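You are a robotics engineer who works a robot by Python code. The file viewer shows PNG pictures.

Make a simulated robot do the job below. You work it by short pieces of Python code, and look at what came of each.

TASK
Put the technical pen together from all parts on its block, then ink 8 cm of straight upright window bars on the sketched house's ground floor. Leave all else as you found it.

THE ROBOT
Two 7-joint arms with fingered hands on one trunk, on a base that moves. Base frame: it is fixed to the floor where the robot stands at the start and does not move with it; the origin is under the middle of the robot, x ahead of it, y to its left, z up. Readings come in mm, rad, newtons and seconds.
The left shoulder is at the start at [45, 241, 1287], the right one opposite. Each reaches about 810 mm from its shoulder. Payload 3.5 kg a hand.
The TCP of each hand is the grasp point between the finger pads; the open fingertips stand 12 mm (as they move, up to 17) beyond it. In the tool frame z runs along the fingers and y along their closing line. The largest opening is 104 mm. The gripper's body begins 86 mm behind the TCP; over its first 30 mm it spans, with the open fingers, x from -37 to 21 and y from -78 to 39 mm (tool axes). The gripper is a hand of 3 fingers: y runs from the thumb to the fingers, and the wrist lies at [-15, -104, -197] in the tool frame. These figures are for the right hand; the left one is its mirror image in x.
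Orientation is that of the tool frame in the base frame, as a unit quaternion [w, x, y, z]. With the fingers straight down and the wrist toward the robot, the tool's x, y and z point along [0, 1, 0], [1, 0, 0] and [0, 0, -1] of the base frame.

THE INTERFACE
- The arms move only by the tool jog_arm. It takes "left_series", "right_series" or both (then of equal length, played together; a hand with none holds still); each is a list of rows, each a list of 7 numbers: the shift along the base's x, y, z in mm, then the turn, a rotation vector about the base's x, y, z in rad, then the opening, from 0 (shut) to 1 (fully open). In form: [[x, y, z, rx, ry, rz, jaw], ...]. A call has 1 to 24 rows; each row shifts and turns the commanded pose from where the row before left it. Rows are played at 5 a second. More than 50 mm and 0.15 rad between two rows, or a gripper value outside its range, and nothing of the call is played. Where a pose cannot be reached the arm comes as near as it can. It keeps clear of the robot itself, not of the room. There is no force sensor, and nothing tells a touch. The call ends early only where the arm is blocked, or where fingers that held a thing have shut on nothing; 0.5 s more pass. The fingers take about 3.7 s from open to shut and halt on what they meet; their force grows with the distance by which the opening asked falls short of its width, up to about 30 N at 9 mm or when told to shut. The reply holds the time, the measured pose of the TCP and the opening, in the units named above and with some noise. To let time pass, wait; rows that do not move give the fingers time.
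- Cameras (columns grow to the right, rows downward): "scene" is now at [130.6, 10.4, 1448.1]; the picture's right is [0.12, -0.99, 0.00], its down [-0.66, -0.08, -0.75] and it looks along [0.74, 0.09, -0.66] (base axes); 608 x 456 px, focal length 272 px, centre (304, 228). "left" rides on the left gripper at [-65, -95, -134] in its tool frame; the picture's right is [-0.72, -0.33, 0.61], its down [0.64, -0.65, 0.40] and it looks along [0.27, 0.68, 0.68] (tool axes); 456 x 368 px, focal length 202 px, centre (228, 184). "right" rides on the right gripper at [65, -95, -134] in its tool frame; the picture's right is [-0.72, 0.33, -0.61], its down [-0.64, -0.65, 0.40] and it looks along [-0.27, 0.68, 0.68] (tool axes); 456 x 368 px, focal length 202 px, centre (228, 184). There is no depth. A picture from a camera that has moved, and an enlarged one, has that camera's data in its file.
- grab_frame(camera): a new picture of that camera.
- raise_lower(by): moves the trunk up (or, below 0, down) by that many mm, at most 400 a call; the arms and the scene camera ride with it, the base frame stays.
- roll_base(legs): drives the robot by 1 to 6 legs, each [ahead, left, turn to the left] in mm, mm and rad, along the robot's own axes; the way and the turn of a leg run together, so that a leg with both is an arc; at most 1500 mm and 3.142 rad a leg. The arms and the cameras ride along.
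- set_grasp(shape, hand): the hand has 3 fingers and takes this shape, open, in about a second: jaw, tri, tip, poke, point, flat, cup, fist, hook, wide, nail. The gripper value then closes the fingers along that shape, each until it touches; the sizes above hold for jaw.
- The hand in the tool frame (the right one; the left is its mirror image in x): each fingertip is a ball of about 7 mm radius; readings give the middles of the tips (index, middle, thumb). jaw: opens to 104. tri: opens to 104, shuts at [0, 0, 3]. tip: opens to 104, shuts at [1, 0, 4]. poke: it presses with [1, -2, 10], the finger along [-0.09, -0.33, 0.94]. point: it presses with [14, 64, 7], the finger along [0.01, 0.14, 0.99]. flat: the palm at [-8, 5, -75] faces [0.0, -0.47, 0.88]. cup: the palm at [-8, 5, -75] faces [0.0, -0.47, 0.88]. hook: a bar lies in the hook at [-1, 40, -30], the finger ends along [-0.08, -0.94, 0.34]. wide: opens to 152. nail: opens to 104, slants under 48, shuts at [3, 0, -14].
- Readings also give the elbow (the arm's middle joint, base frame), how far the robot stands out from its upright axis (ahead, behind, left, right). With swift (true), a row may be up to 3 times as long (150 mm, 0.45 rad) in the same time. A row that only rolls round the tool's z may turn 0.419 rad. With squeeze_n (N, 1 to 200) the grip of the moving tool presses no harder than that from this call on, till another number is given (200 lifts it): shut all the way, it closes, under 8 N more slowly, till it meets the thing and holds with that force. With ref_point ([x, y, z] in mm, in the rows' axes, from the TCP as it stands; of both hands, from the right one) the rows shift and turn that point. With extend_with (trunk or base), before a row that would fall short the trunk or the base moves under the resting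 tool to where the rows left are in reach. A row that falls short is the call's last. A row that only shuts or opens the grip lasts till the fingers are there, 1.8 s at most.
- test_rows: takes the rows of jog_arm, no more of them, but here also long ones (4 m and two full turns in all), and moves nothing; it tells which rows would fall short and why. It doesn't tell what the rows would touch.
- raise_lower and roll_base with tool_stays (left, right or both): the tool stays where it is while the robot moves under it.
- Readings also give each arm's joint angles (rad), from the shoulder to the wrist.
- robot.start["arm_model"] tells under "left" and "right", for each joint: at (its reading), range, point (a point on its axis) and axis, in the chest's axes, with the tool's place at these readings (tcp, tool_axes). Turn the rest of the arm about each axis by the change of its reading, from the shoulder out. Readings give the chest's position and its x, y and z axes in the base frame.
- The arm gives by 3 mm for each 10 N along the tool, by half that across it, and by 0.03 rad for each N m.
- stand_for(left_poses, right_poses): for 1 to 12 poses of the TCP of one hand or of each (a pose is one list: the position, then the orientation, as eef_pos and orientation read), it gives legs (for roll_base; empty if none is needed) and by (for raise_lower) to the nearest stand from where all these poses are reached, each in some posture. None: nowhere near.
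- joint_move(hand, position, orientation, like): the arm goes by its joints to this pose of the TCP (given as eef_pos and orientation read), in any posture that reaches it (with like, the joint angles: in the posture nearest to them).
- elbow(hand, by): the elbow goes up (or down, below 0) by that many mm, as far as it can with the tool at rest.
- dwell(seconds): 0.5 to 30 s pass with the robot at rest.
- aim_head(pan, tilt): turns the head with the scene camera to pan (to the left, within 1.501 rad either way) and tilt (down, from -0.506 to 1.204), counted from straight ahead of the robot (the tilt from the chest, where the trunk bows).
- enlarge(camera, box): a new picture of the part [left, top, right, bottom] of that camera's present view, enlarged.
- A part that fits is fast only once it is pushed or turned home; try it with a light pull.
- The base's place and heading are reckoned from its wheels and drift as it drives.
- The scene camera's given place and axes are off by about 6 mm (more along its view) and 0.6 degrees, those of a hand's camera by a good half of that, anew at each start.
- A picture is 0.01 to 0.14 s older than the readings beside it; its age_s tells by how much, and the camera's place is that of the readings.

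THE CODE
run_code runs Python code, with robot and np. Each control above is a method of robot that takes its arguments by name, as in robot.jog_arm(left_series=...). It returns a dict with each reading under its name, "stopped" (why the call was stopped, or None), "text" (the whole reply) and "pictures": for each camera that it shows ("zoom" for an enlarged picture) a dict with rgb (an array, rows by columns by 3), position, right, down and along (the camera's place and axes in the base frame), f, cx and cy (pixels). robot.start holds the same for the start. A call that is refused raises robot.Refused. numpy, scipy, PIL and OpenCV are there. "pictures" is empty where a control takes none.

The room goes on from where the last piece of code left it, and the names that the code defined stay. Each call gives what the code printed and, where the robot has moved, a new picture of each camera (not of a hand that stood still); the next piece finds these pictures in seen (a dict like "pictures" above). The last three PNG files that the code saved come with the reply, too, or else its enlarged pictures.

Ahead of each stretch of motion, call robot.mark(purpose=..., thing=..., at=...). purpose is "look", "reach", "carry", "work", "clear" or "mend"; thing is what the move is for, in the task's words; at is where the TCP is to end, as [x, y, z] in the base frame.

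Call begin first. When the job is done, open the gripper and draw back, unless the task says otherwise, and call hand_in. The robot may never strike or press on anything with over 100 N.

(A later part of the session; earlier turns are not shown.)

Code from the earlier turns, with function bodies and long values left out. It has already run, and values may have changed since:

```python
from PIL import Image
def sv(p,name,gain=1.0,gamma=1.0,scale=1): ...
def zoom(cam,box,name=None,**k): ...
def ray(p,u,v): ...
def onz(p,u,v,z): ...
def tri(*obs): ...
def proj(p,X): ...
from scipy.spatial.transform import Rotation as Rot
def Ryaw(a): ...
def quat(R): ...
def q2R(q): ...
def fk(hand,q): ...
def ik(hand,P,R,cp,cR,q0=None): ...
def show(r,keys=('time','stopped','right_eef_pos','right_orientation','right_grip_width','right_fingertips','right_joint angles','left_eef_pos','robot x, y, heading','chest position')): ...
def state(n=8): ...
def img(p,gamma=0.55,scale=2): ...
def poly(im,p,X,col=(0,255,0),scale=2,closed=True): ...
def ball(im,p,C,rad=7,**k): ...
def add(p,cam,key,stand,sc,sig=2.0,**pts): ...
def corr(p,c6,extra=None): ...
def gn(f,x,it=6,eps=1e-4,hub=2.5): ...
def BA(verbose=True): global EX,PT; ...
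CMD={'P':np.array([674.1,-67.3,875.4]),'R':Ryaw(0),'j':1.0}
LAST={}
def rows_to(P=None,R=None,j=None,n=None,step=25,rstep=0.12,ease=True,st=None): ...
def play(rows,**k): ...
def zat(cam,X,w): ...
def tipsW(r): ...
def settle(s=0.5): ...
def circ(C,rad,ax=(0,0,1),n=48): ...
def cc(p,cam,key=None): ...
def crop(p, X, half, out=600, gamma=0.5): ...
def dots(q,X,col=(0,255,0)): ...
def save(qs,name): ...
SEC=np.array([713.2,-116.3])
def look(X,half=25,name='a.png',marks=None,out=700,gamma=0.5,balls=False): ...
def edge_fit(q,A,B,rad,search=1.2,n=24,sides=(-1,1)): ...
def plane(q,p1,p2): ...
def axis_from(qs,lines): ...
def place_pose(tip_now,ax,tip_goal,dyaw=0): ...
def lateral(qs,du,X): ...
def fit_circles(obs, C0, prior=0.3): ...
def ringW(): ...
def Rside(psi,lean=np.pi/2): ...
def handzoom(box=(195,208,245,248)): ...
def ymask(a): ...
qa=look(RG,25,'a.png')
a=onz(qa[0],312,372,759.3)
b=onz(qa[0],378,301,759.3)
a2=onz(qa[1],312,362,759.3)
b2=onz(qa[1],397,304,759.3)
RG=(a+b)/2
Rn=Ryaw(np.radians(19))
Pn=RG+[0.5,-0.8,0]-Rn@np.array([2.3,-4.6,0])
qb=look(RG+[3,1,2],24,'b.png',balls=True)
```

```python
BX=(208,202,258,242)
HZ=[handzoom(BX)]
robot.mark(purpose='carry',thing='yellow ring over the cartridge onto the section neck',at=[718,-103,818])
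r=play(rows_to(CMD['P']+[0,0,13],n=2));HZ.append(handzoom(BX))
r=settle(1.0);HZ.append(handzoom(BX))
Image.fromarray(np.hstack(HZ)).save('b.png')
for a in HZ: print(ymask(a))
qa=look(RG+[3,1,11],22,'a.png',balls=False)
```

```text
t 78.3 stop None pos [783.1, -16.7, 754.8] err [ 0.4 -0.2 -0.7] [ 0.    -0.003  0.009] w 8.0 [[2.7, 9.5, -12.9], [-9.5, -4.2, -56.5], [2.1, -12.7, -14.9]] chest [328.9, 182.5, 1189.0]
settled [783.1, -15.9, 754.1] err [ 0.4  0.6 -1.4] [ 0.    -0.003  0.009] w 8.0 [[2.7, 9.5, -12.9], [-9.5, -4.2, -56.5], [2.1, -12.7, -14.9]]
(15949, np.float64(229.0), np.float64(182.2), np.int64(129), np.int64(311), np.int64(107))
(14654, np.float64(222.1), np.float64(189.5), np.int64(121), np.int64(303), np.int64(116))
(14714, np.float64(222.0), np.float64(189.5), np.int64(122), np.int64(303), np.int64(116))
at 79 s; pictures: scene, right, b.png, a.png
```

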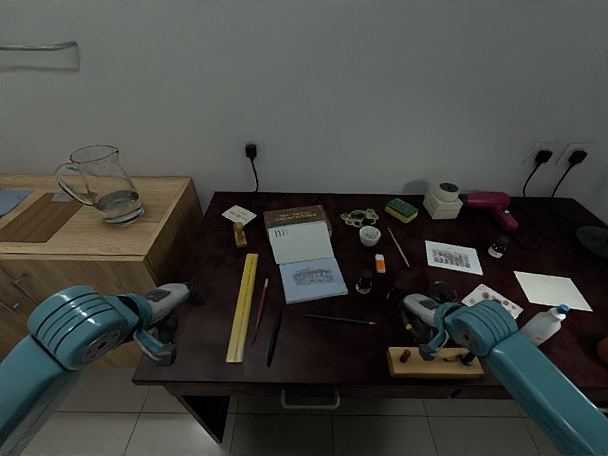

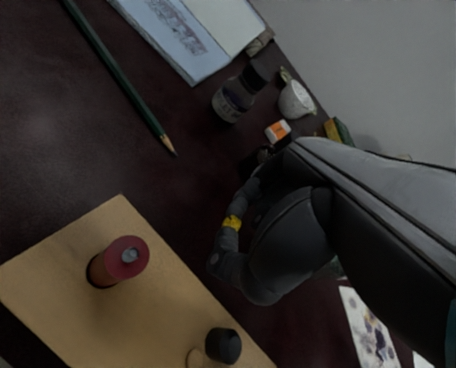

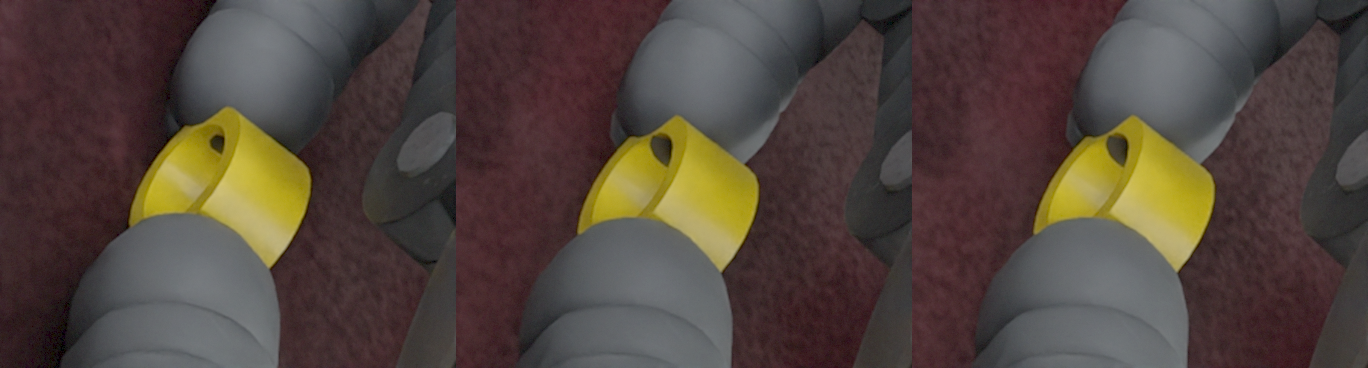

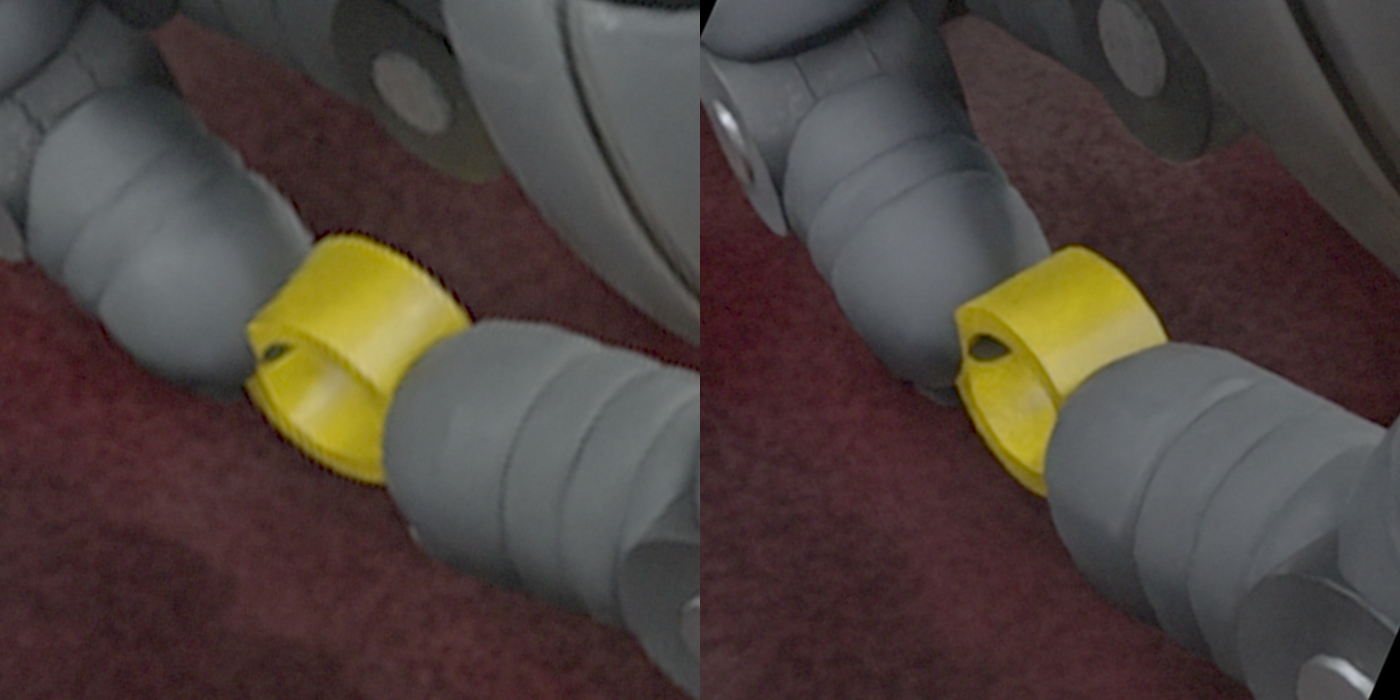

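```python
Rs=Rside(np.radians(75))
ringT=np.array([0.8,-1,-13.])
def slerp(Ra,Rb,t): return Rot.from_rotvec(t*Rot.from_matrix(Rb@Ra.T).as_rotvec()).as_matrix()@Ra
Ra=CMD['R']
Ph=np.array([713.4,-116.8,893])-Rs@ringT
rows=rows_to(CMD['P']+[2,0,45],n=3)+rows_to([778,-30,900],slerp(Ra,Rs,0.3),n=5,ease=False)+rows_to([750,-65,935],slerp(Ra,Rs,0.8),n=7,ease=False)+rows_to(Ph+[6,8,28],Rs,n=4,ease=False)+rows_to(Ph,n=3)
print(robot.test_rows(right_series=rows)['text'])
r=play(rows);print(r['right_joint angles'])
r=settle()
HZ=[HZ[-1],handzoom(BX)]
for a in HZ: print(ymask(a))
qa=look([*SEC,884],22,'a.png')
```

```text
every row is in reach
right fingertips at the last pose, as now bent (base frame): [[724.0, -120.0, 894.0], [700.0, -157.0, 882.0], [701.0, -116.0, 893.0]]
t 84.2 stop None pos [718.2, -105.3, 892.4] err [ 0.5 -0.8  0.2] [-0.002 -0.005  0.   ] w 7.6 [[3.9, 10.0, -13.2], [-8.6, -3.5, -56.8], [3.6, -12.5, -14.8]] chest [329.2, 182.5, 1188.3]
[-0.108, 0.342, 0.386, 1.665, 1.991, -0.986, -0.03]
settled [718.2, -105.0, 892.0] err [ 0.5 -0.5 -0.2] [-0.001 -0.003 -0.002] w 7.6 [[3.9, 10.0, -13.2], [-8.6, -3.5, -56.8], [3.6, -12.5, -14.8]]
(14714, np.float64(222.0), np.float64(189.5), np.int64(122), np.int64(303), np.int64(116))
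(15663, np.float64(228.2), np.float64(184.0), np.int64(117), np.int64(377), np.int64(72))
at 85 s; pictures: scene, right, a.png
```

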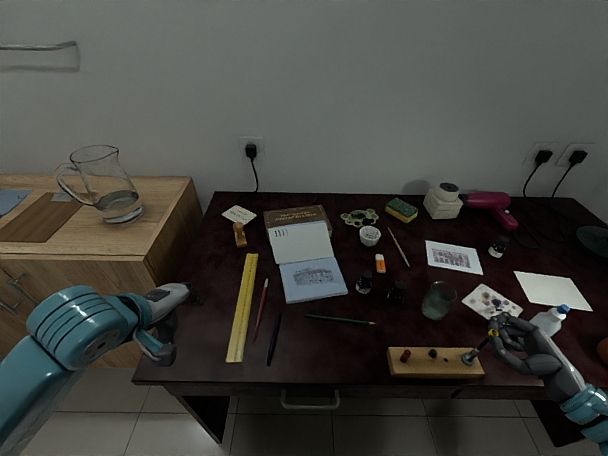

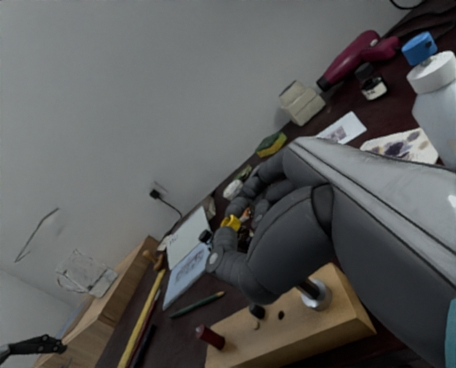

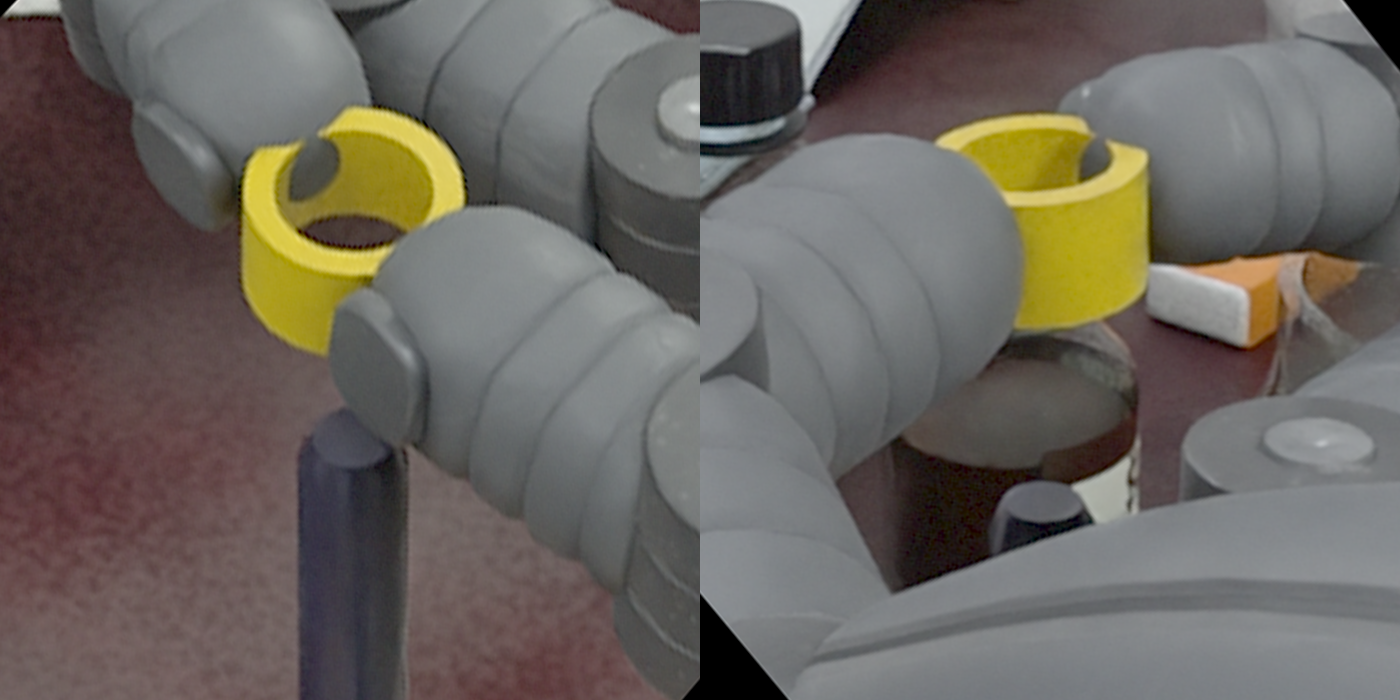

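```python
so=[(qa[0],0,6.75,[(244,190),(255,155),(355,107),(400,113),(445,145),(465,195),(260,238),(300,267),(350,279)]),
    (qa[0],0,4.8,[(277,190),(350,131),(400,141),(432,185),(425,220),(300,235),(350,251)]),
    (qa[0],-8,6.75,[(243,280),(262,322),(295,346),(325,356)]),(qa[0],-8,4.8,[(350,214),(310,224),(395,226)])]
ho=[(qa[1],0,6.75,[(238,140),(280,119),(340,113),(380,116),(449,155),(425,187),(380,202),(330,206)]),(qa[1],-8,6.75,[(448,288),(420,312),(375,326),(325,330)]),(qa[1],0,4.8,[(265,150),(300,131),(350,128),(400,170),(350,190),(310,191)])]
Cr,axr=fit_circles(so+ho,[*SEC,897]);fit_circles(so,Cr);fit_circles(ho,Cr)
CT=tri((qa[0],353,437),(qa[1],343,502));print(CT)
print(tri((qa[0],354.5,192),(qa[1],342,160)))
```

```text
fit [ 712.828 -116.929  897.576   -0.098    0.036] sd [0.044 0.026 0.019 0.004 0.004] rms 4.71
fit [ 710.168 -113.245  903.324   -0.048    0.034] sd [0.999 1.136 1.653 0.009 0.007] rms 0.59
fit [ 710.808 -117.023  897.949   -0.045    0.005] sd [0.438 0.326 0.228 0.006 0.006] rms 1.29
(array([ 712.9, -116.8,  874.1]), [1.0, 1.0])
(array([ 712.9, -116.6,  897.6]), [0.7, 0.7])
at 85 s; pictures: none, as the robot has not moved
```

```python
P,R=place_pose([713.1,-116.7,893.6],np.array([-0.047,0.025,1]),[712.9,-116.8,882])
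r=play(rows_to(P,R,n=2))
qa=look([*SEC,877],18,'a.png')
```

```text
t 85.5 stop None pos [717.6, -106.0, 878.8] err [ 0.1 -1.4 -1.9] [-0.004 -0.007 -0.003] w 7.6 [[3.9, 10.0, -13.2], [-8.6, -3.5, -56.8], [3.6, -12.5, -14.8]] chest [329.2, 182.5, 1188.3]
at 86 s; pictures: scene, right, a.png
```

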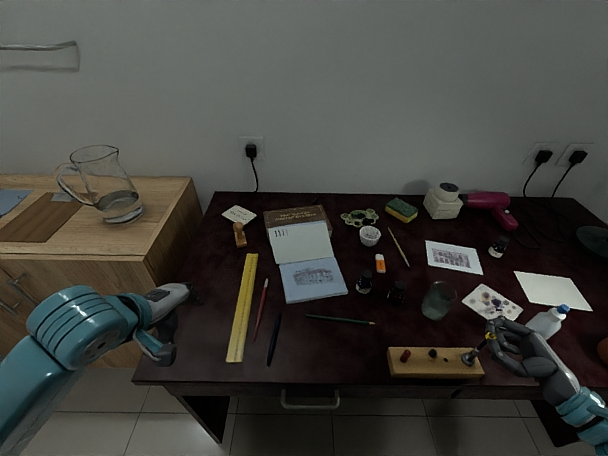

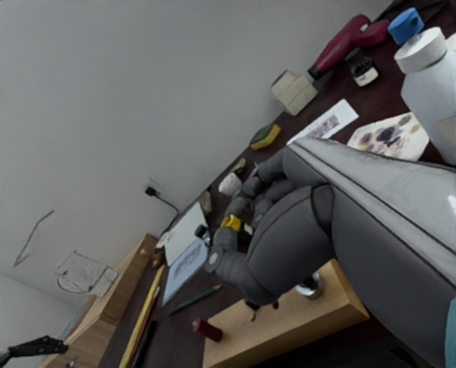

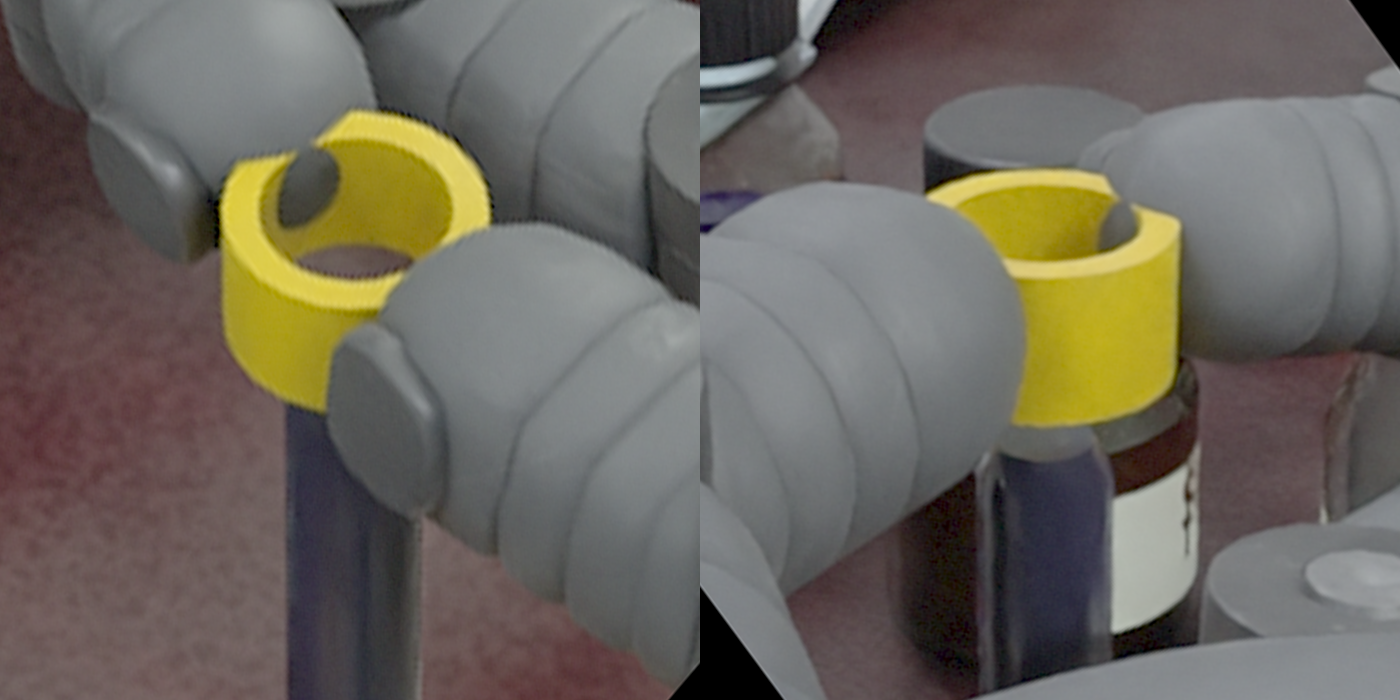

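```python
r=play(rows_to(CMD['P']+[0,0.1,-10],n=2)+rows_to(CMD['P']+[0,0,-33],n=4))
qa=look([*SEC,836],22,'a.png')
```

```text
t 87.0 stop None pos [718.0, -103.7, 836.4] err [ 0.5  0.8 -1.3] [-0.002 -0.01  -0.003] w 7.6 [[3.9, 10.0, -13.2], [-8.6, -3.5, -56.8], [3.6, -12.5, -14.8]] chest [329.2, 182.5, 1188.2]
at 87 s; pictures: scene, right, a.png
```

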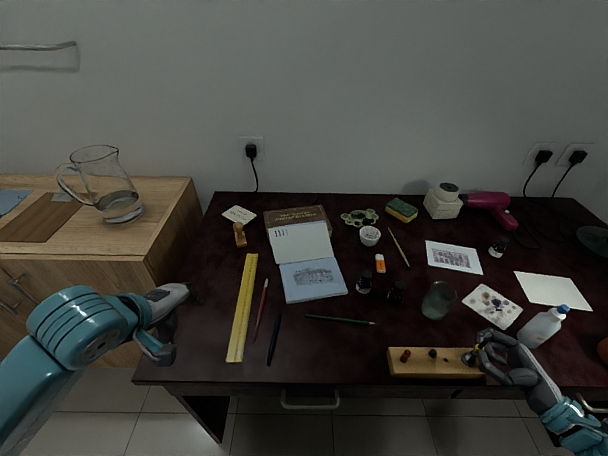

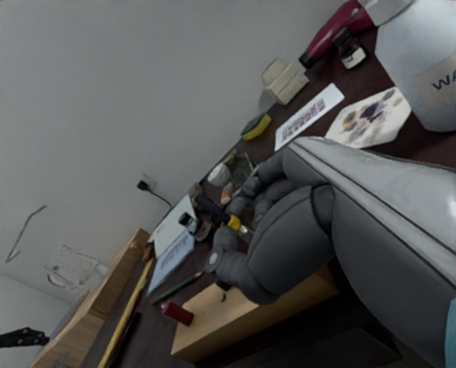

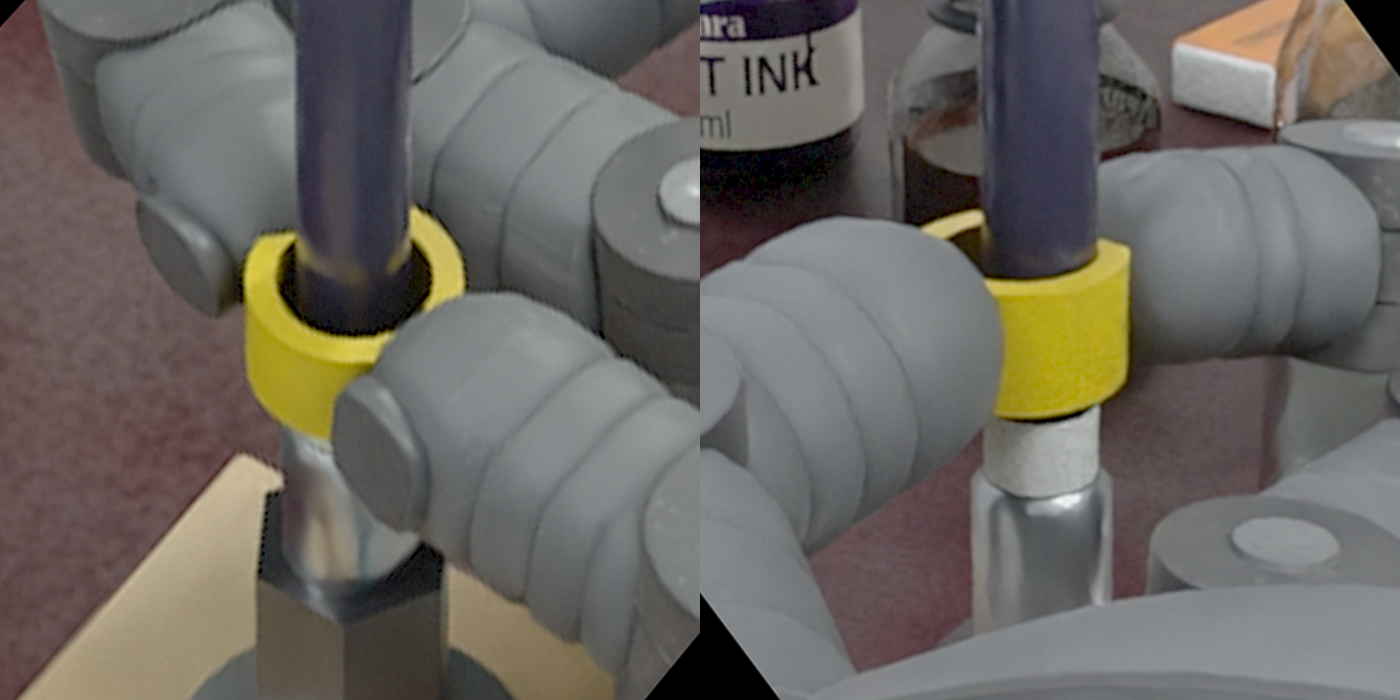

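```python
d=lateral(qa,[-2,20],[*SEC,836]);print(d)
r=play(rows_to(CMD['P']+d+[0,0,-5.5],n=2))
qa=look([*SEC,830],18,'a.png')
```

```text
[ 0.92674514 -0.8696067   0.        ]
t 87.7 stop None pos [718.4, -104.5, 831.3] err [ 0.   0.8 -0.9] [-0.001 -0.006  0.001] w 7.6 [[3.9, 10.0, -13.2], [-8.6, -3.5, -56.8], [3.6, -12.5, -14.8]] chest [329.2, 182.6, 1188.2]
at 88 s; pictures: scene, right, a.png
```

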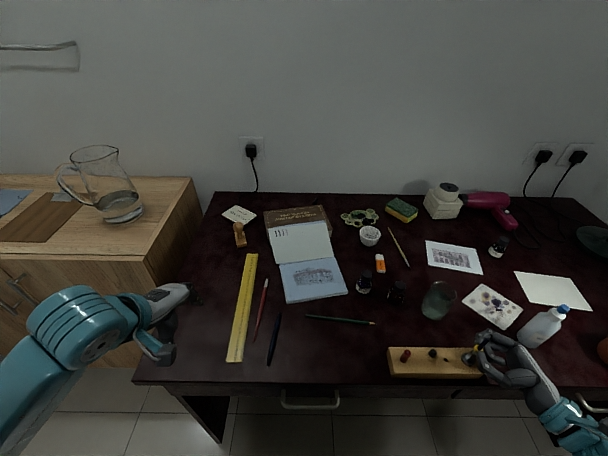

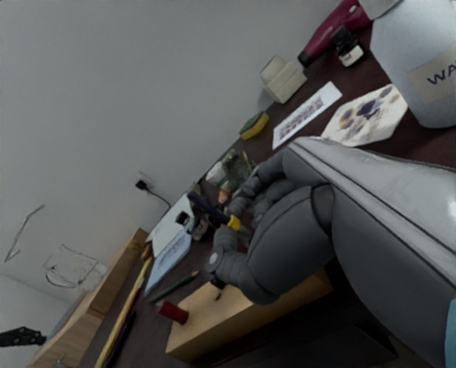

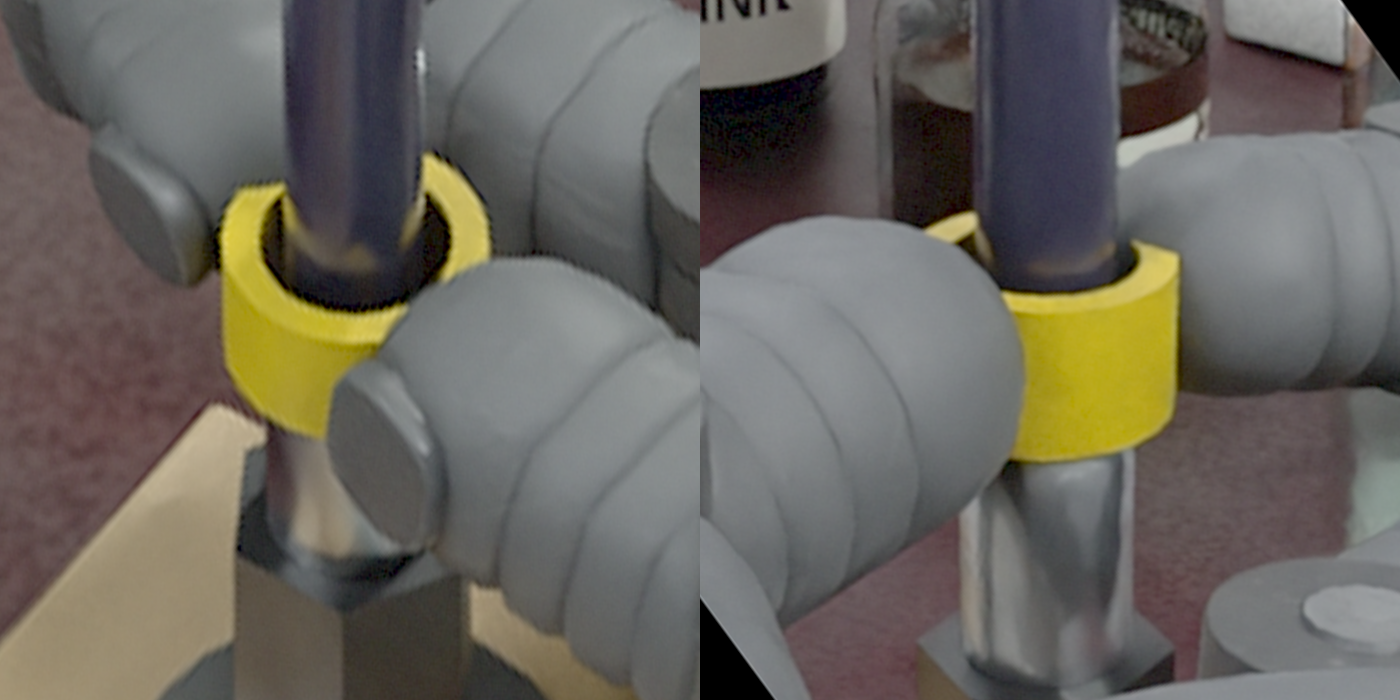

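```python
robot.mark(purpose='work',thing='seat the yellow ring on the section neck',at=[718.5,-104.5,816])
d=lateral(qa,[-3,0],[*SEC,836])
r=play(rows_to(CMD['P']+d+[0,0,-10],n=4,ease=False))
qa=look([*SEC,824],18,'a.png')
```

```text
t 88.8 stop None pos [718.6, -106.2, 821.5] err [ 0.1 -1.  -0.7] [-0.005 -0.01  -0.002] w 7.6 [[3.9, 10.0, -13.2], [-8.6, -3.5, -56.8], [3.6, -12.5, -14.8]] chest [329.2, 182.5, 1188.3]
at 89 s; pictures: scene, right, a.png
```

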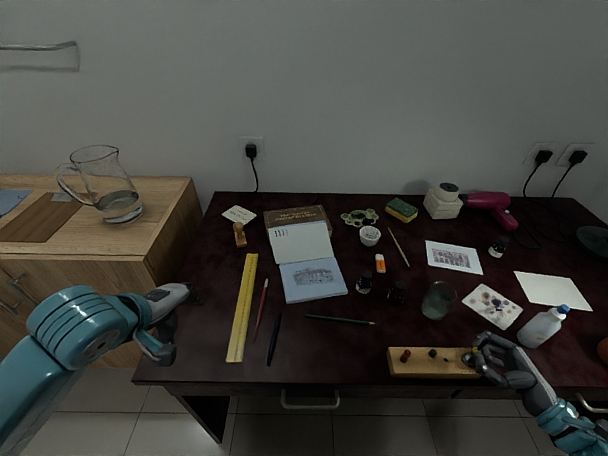

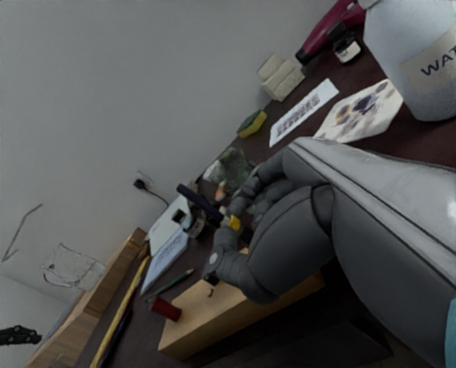

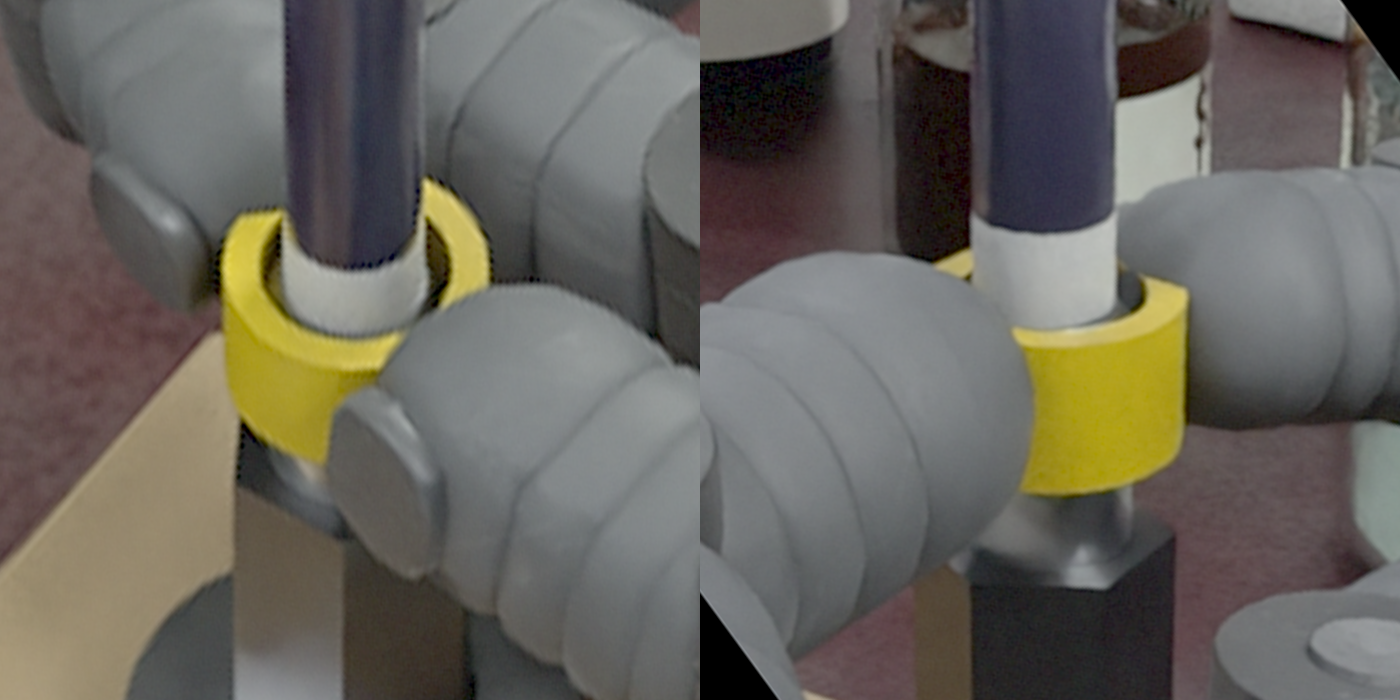

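```python
d=lateral(qa,[-2,-9],[*SEC,826])
Pseat=CMD['P']+d+[0,0,-5.5]
r=play(rows_to(Pseat+[0,0,-2.5],n=4,ease=False))
qa=look([*SEC,824],18,'a.png')
```

```text
t 90.0 stop None pos [718.5, -104.9, 813.5] err [ 0.2 -0.1 -0.7] [-0.005 -0.01   0.   ] w 7.9 [[3.9, 10.0, -13.2], [-8.6, -3.5, -56.8], [4.3, -12.0, -14.8]] chest [329.0, 182.7, 1188.3]
at 90 s; pictures: scene, right, a.png
```

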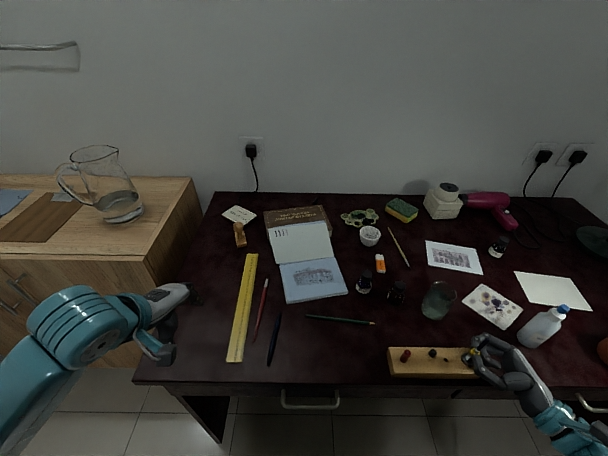

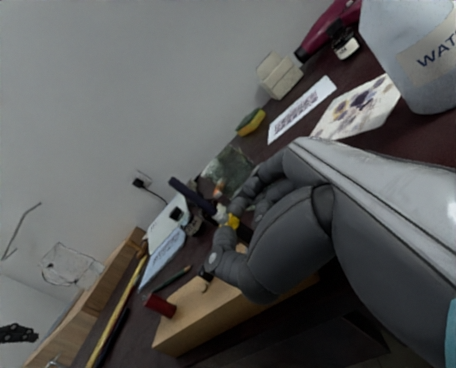

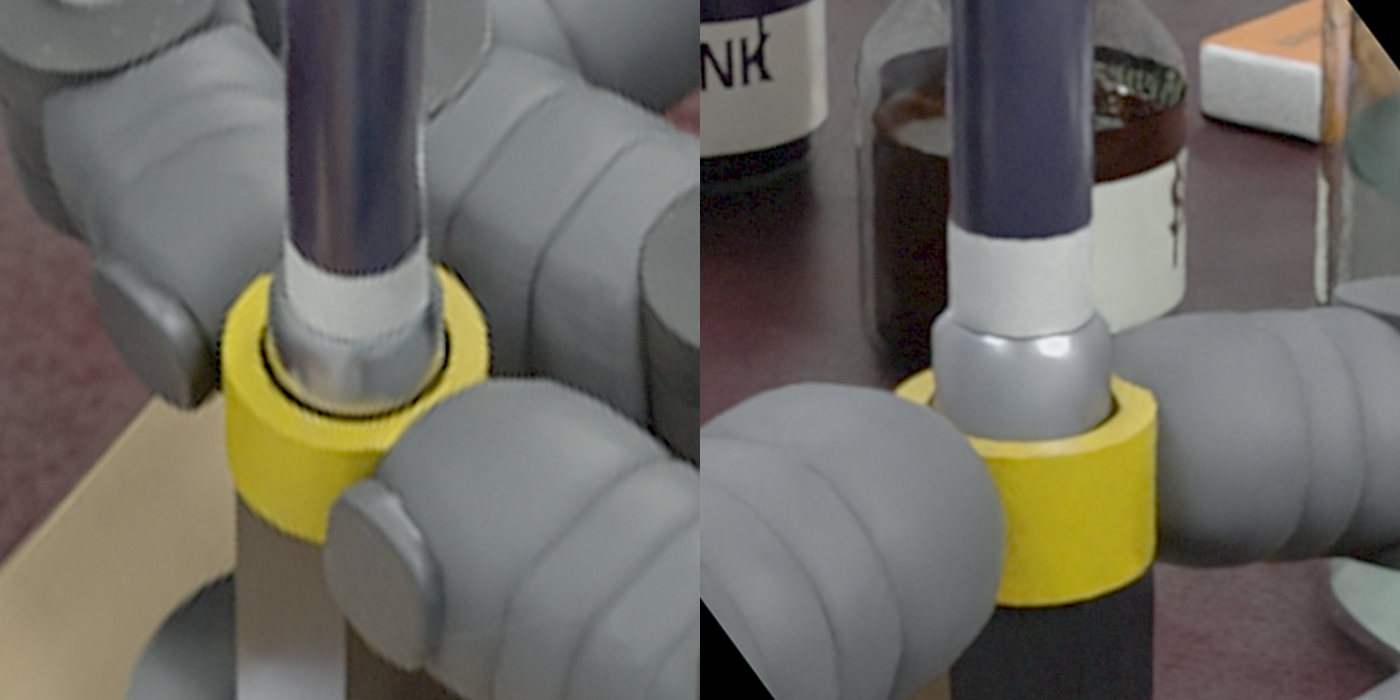

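```python
r=play(rows_to(Pseat+[0,0,3.0],n=3,ease=False))
qa=look([*SEC,824],18,'a.png')
```

```text
t 91.0 stop None pos [717.8, -104.9, 817.8] err [-0.5 -0.1 -1.9] [-0.003 -0.007 -0.002] w 7.9 [[3.9, 10.0, -13.2], [-8.6, -3.5, -56.8], [3.4, -13.3, -15.2]] chest [329.2, 182.5, 1188.2]
at 91 s; pictures: scene, right, a.png
```

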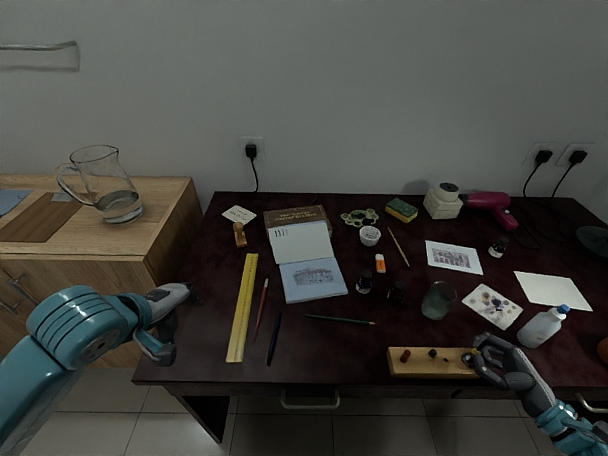

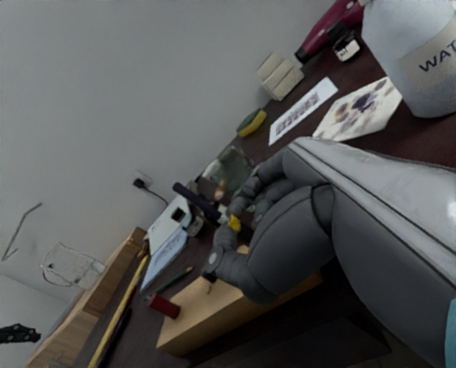

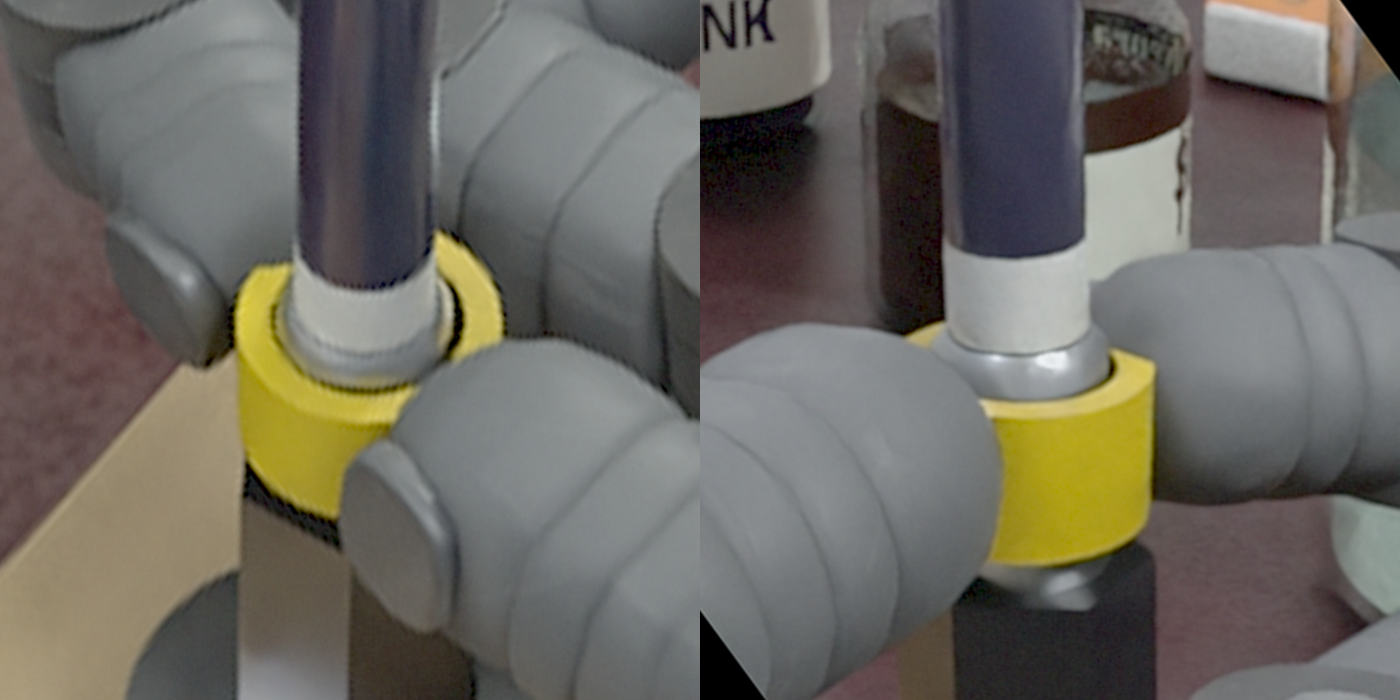

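```python
r=play(rows_to(Pseat+[0,0,-6.0],n=5,ease=False),squeeze_n=14)
qa=look([*SEC,824],18,'a.png')
r=play(rows_to(Pseat+[0,0,2.0],n=3,ease=False))
qb=look([*SEC,824],18,'b.png')
```

```text
t 92.4 stop None pos [719.1, -104.7, 812.1] err [0.8 0.1 1.4] [-0.002 -0.012 -0.001] w 6.9 [[5.0, 8.6, -14.3], [-8.3, -2.5, -58.2], [3.9, -12.4, -14.7]] chest [328.8, 182.8, 1188.3]
t 93.3 stop None pos [719.6, -103.5, 817.7] err [ 1.3  1.3 -1. ] [-0.005 -0.008 -0.002] w 6.9 [[5.0, 8.6, -14.3], [-8.3, -2.5, -58.2], [2.9, -13.0, -15.3]] chest [329.2, 182.6, 1188.2]
at 93 s; pictures: scene, a.png, b.png
```

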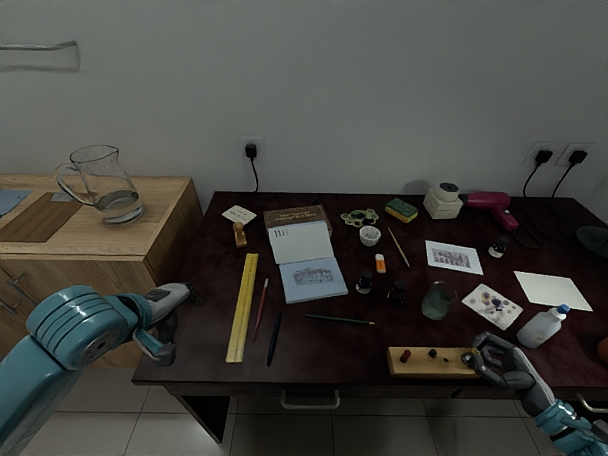

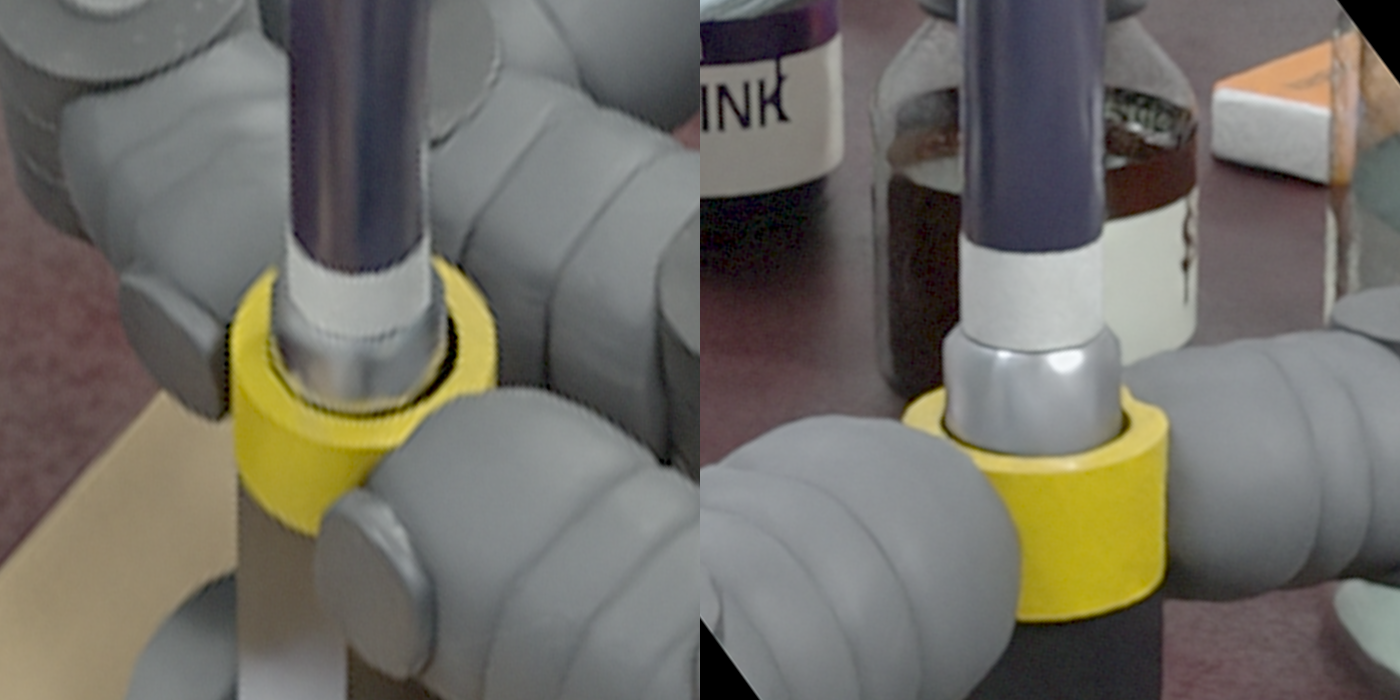

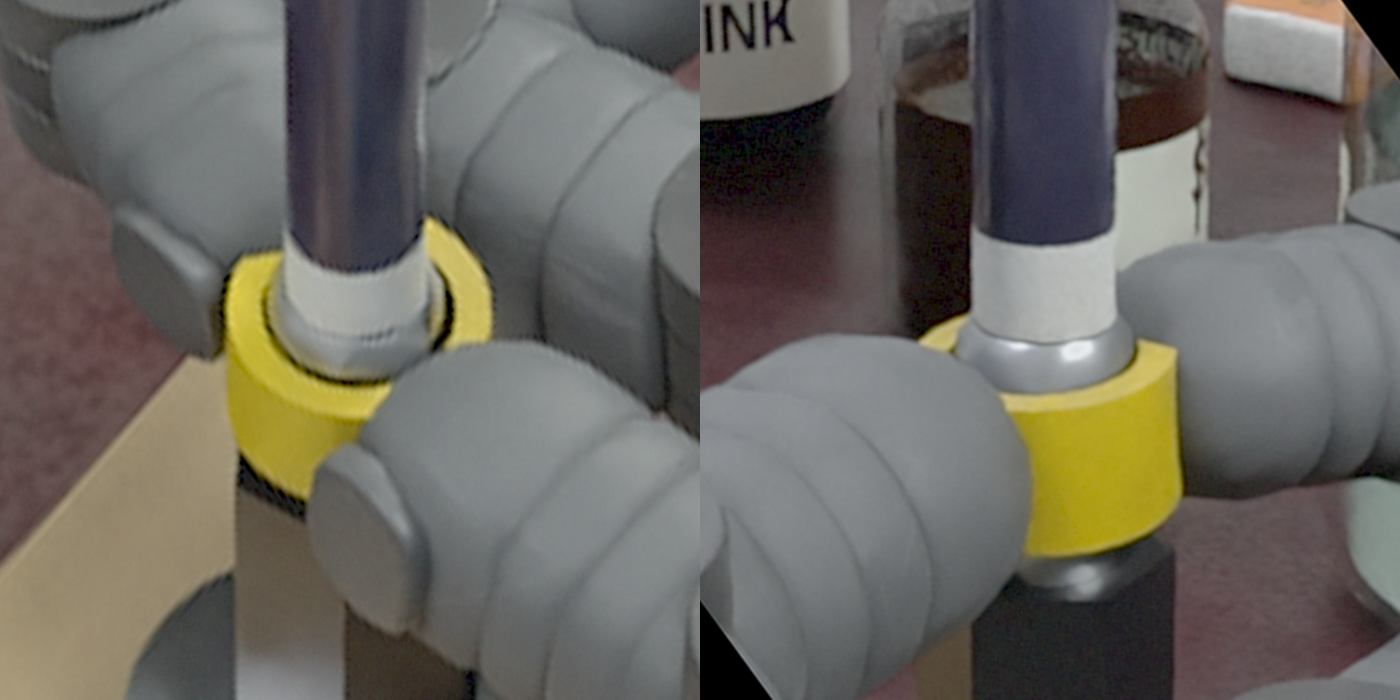

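```python
r=play(rows_to(Pseat+[0,0,-2.0],n=1))
robot.mark(purpose='clear',thing='yellow ring',at=[718,-104,905])
r=play(rows_to(j=0.27,n=1)+rows_to(CMD['P']+[0,0,92],n=5))
robot.mark(purpose='reach',thing='red barrel of the technical pen',at=[697,15,805])
r=robot.set_grasp(shape='jaw',hand='right');CMD['j']=1.0
qb=look([*SEC,826],18,'b.png')
Rb=Ryaw(1.0);Ra=CMD['R']
BR=PT['red'].copy()
Pb=BR-Rb@np.array([-1.5,1.0,0]);Pb[2]=836
rows=rows_to([706,-40,925],slerp(Ra,Rb,0.6),0.6,n=9)+rows_to(Pb+[0,-6,45],Rb,0.3,n=7)+rows_to(Pb,None,0.22,n=3)
print(robot.test_rows(right_series=rows)['text'])
r=play(rows);print(r['right_joint angles'])
r=settle()
qa=look(BR+[0,0,5],32,'a.png',marks=circ(BR,6.5,n=24),balls=True)
```

```text
t 93.8 stop None pos [718.8, -104.9, 814.6] err [ 0.5 -0.1 -0.1] [ 0.    -0.008  0.001] w 6.9 [[5.0, 8.6, -14.3], [-8.3, -2.5, -58.2], [2.9, -13.0, -15.3]] chest [329.1, 182.6, 1188.3]
t 96.2 stop None pos [718.5, -105.0, 906.0] err [ 0.2 -0.2 -0.7] [-0.003 -0.007 -0.002] w 28.4 [[1.3, 21.1, -13.6], [-8.8, -4.0, -48.1], [2.1, -22.7, -15.2]] chest [329.2, 182.6, 1188.3]
every row is in reach
right fingertips at the last pose, as now bent (base frame): [[723.0, 66.0, 831.0], [738.0, 58.0, 830.0], [665.0, -36.0, 832.0]]
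t 101.6 stop None pos [695.1, 13.0, 834.8] err [-1.6 -1.4 -1.2] [-0.001 -0.004  0.005] w 24.6 [[5.6, 18.1, 3.4], [-11.0, 18.0, 4.3], [0.4, -19.7, 3.8]] chest [329.0, 182.5, 1189.1]
[0.396, 0.719, -0.475, 2.091, 0.976, -1.255, -0.286]
settled [695.5, 12.5, 834.9] err [-1.2 -1.9 -1.1] [-0.001 -0.002  0.005] w 24.7 [[5.6, 17.8, 3.9], [-11.0, 18.0, 4.3], [0.4, -19.7, 3.8]]
at 102 s; pictures: scene, right, b.png, a.png
```

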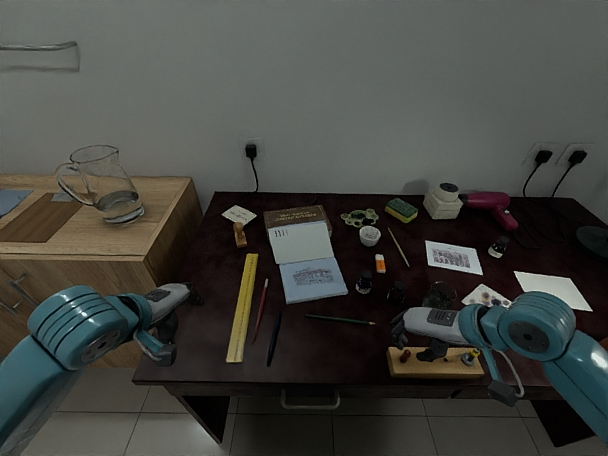

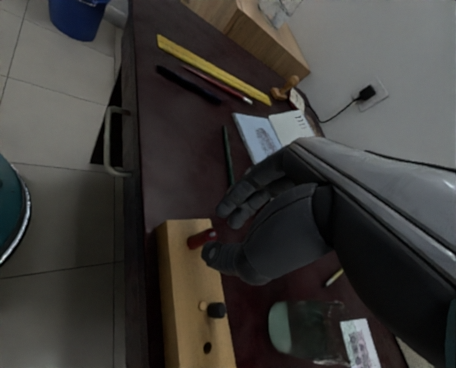

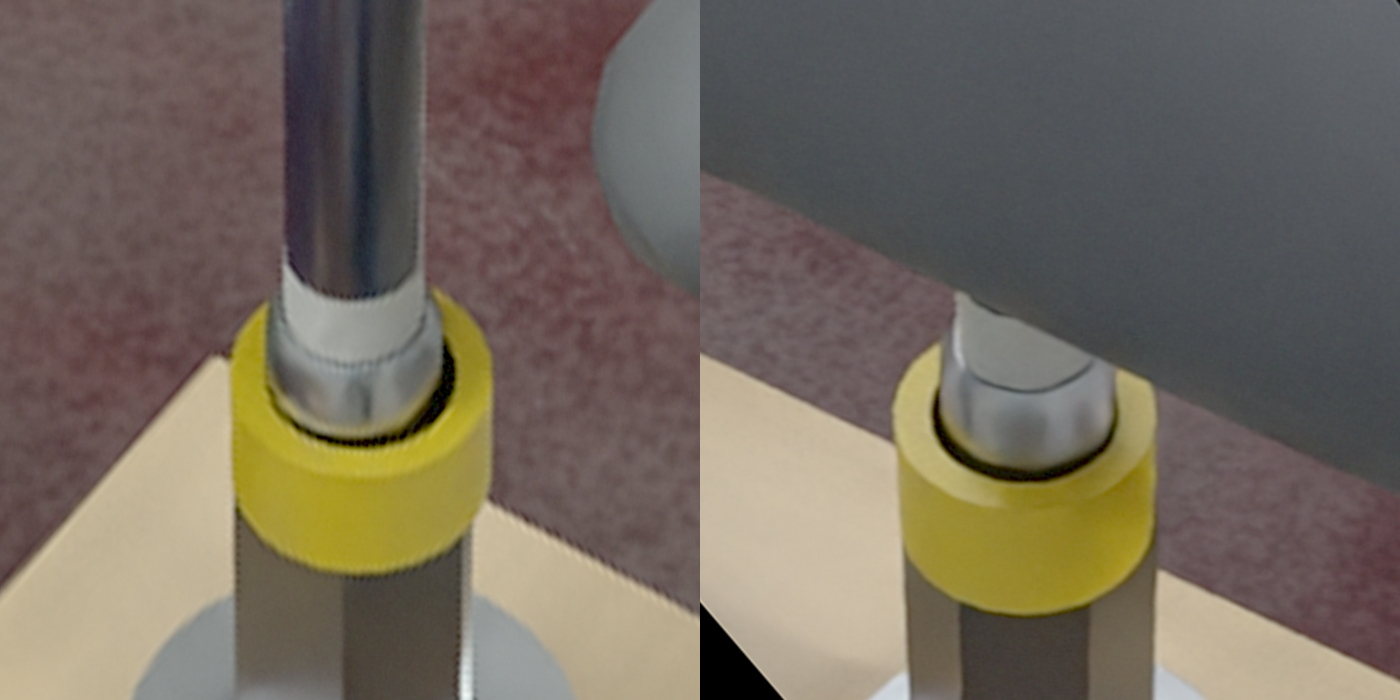

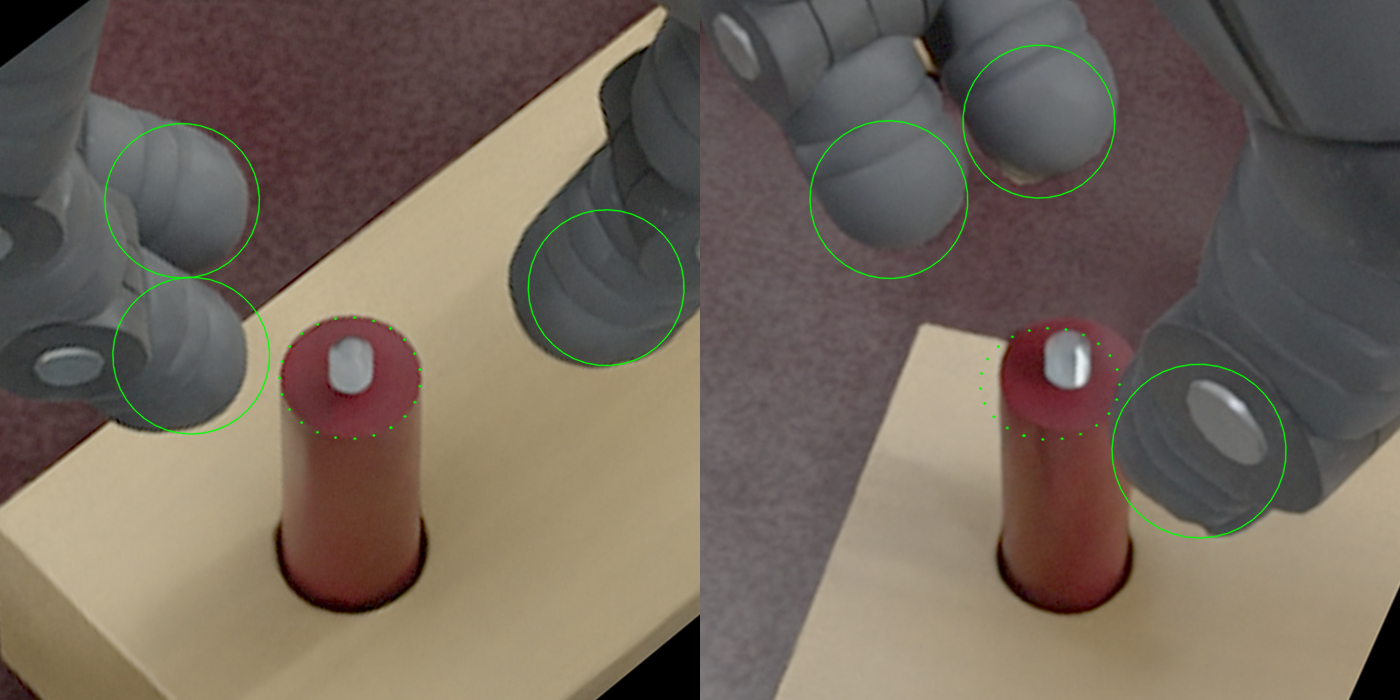

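```python
gc=LAST['right_eef_pos']+Rb@[-1.5,1,3.7]
d=BR-gc;d[2]=0;d=d+lateral(qa,[12,15],BR);print(d)
r=play(rows_to(CMD['P']+d*0.85+[0,0,-10],None,0.2,n=1)+rows_to(CMD['P']+[0,0,-19],None,0.185,n=3))
qa=look(BR+[0,0,-8],28,'a.png',marks=circ(BR,6.5,n=24),balls=True)
```

```text
[1.34794894 0.45576582 0.        ]
t 103.4 stop None pos [695.8, 13.0, 804.9] err [-2.1 -1.8 -2.1] [-0.001 -0.002  0.005] w 17.4 [[6.0, 16.2, 3.4], [-11.4, 16.1, 5.0], [-0.2, -17.0, 3.3]] chest [329.0, 182.5, 1189.1]
at 103 s; pictures: scene, right, a.png
```

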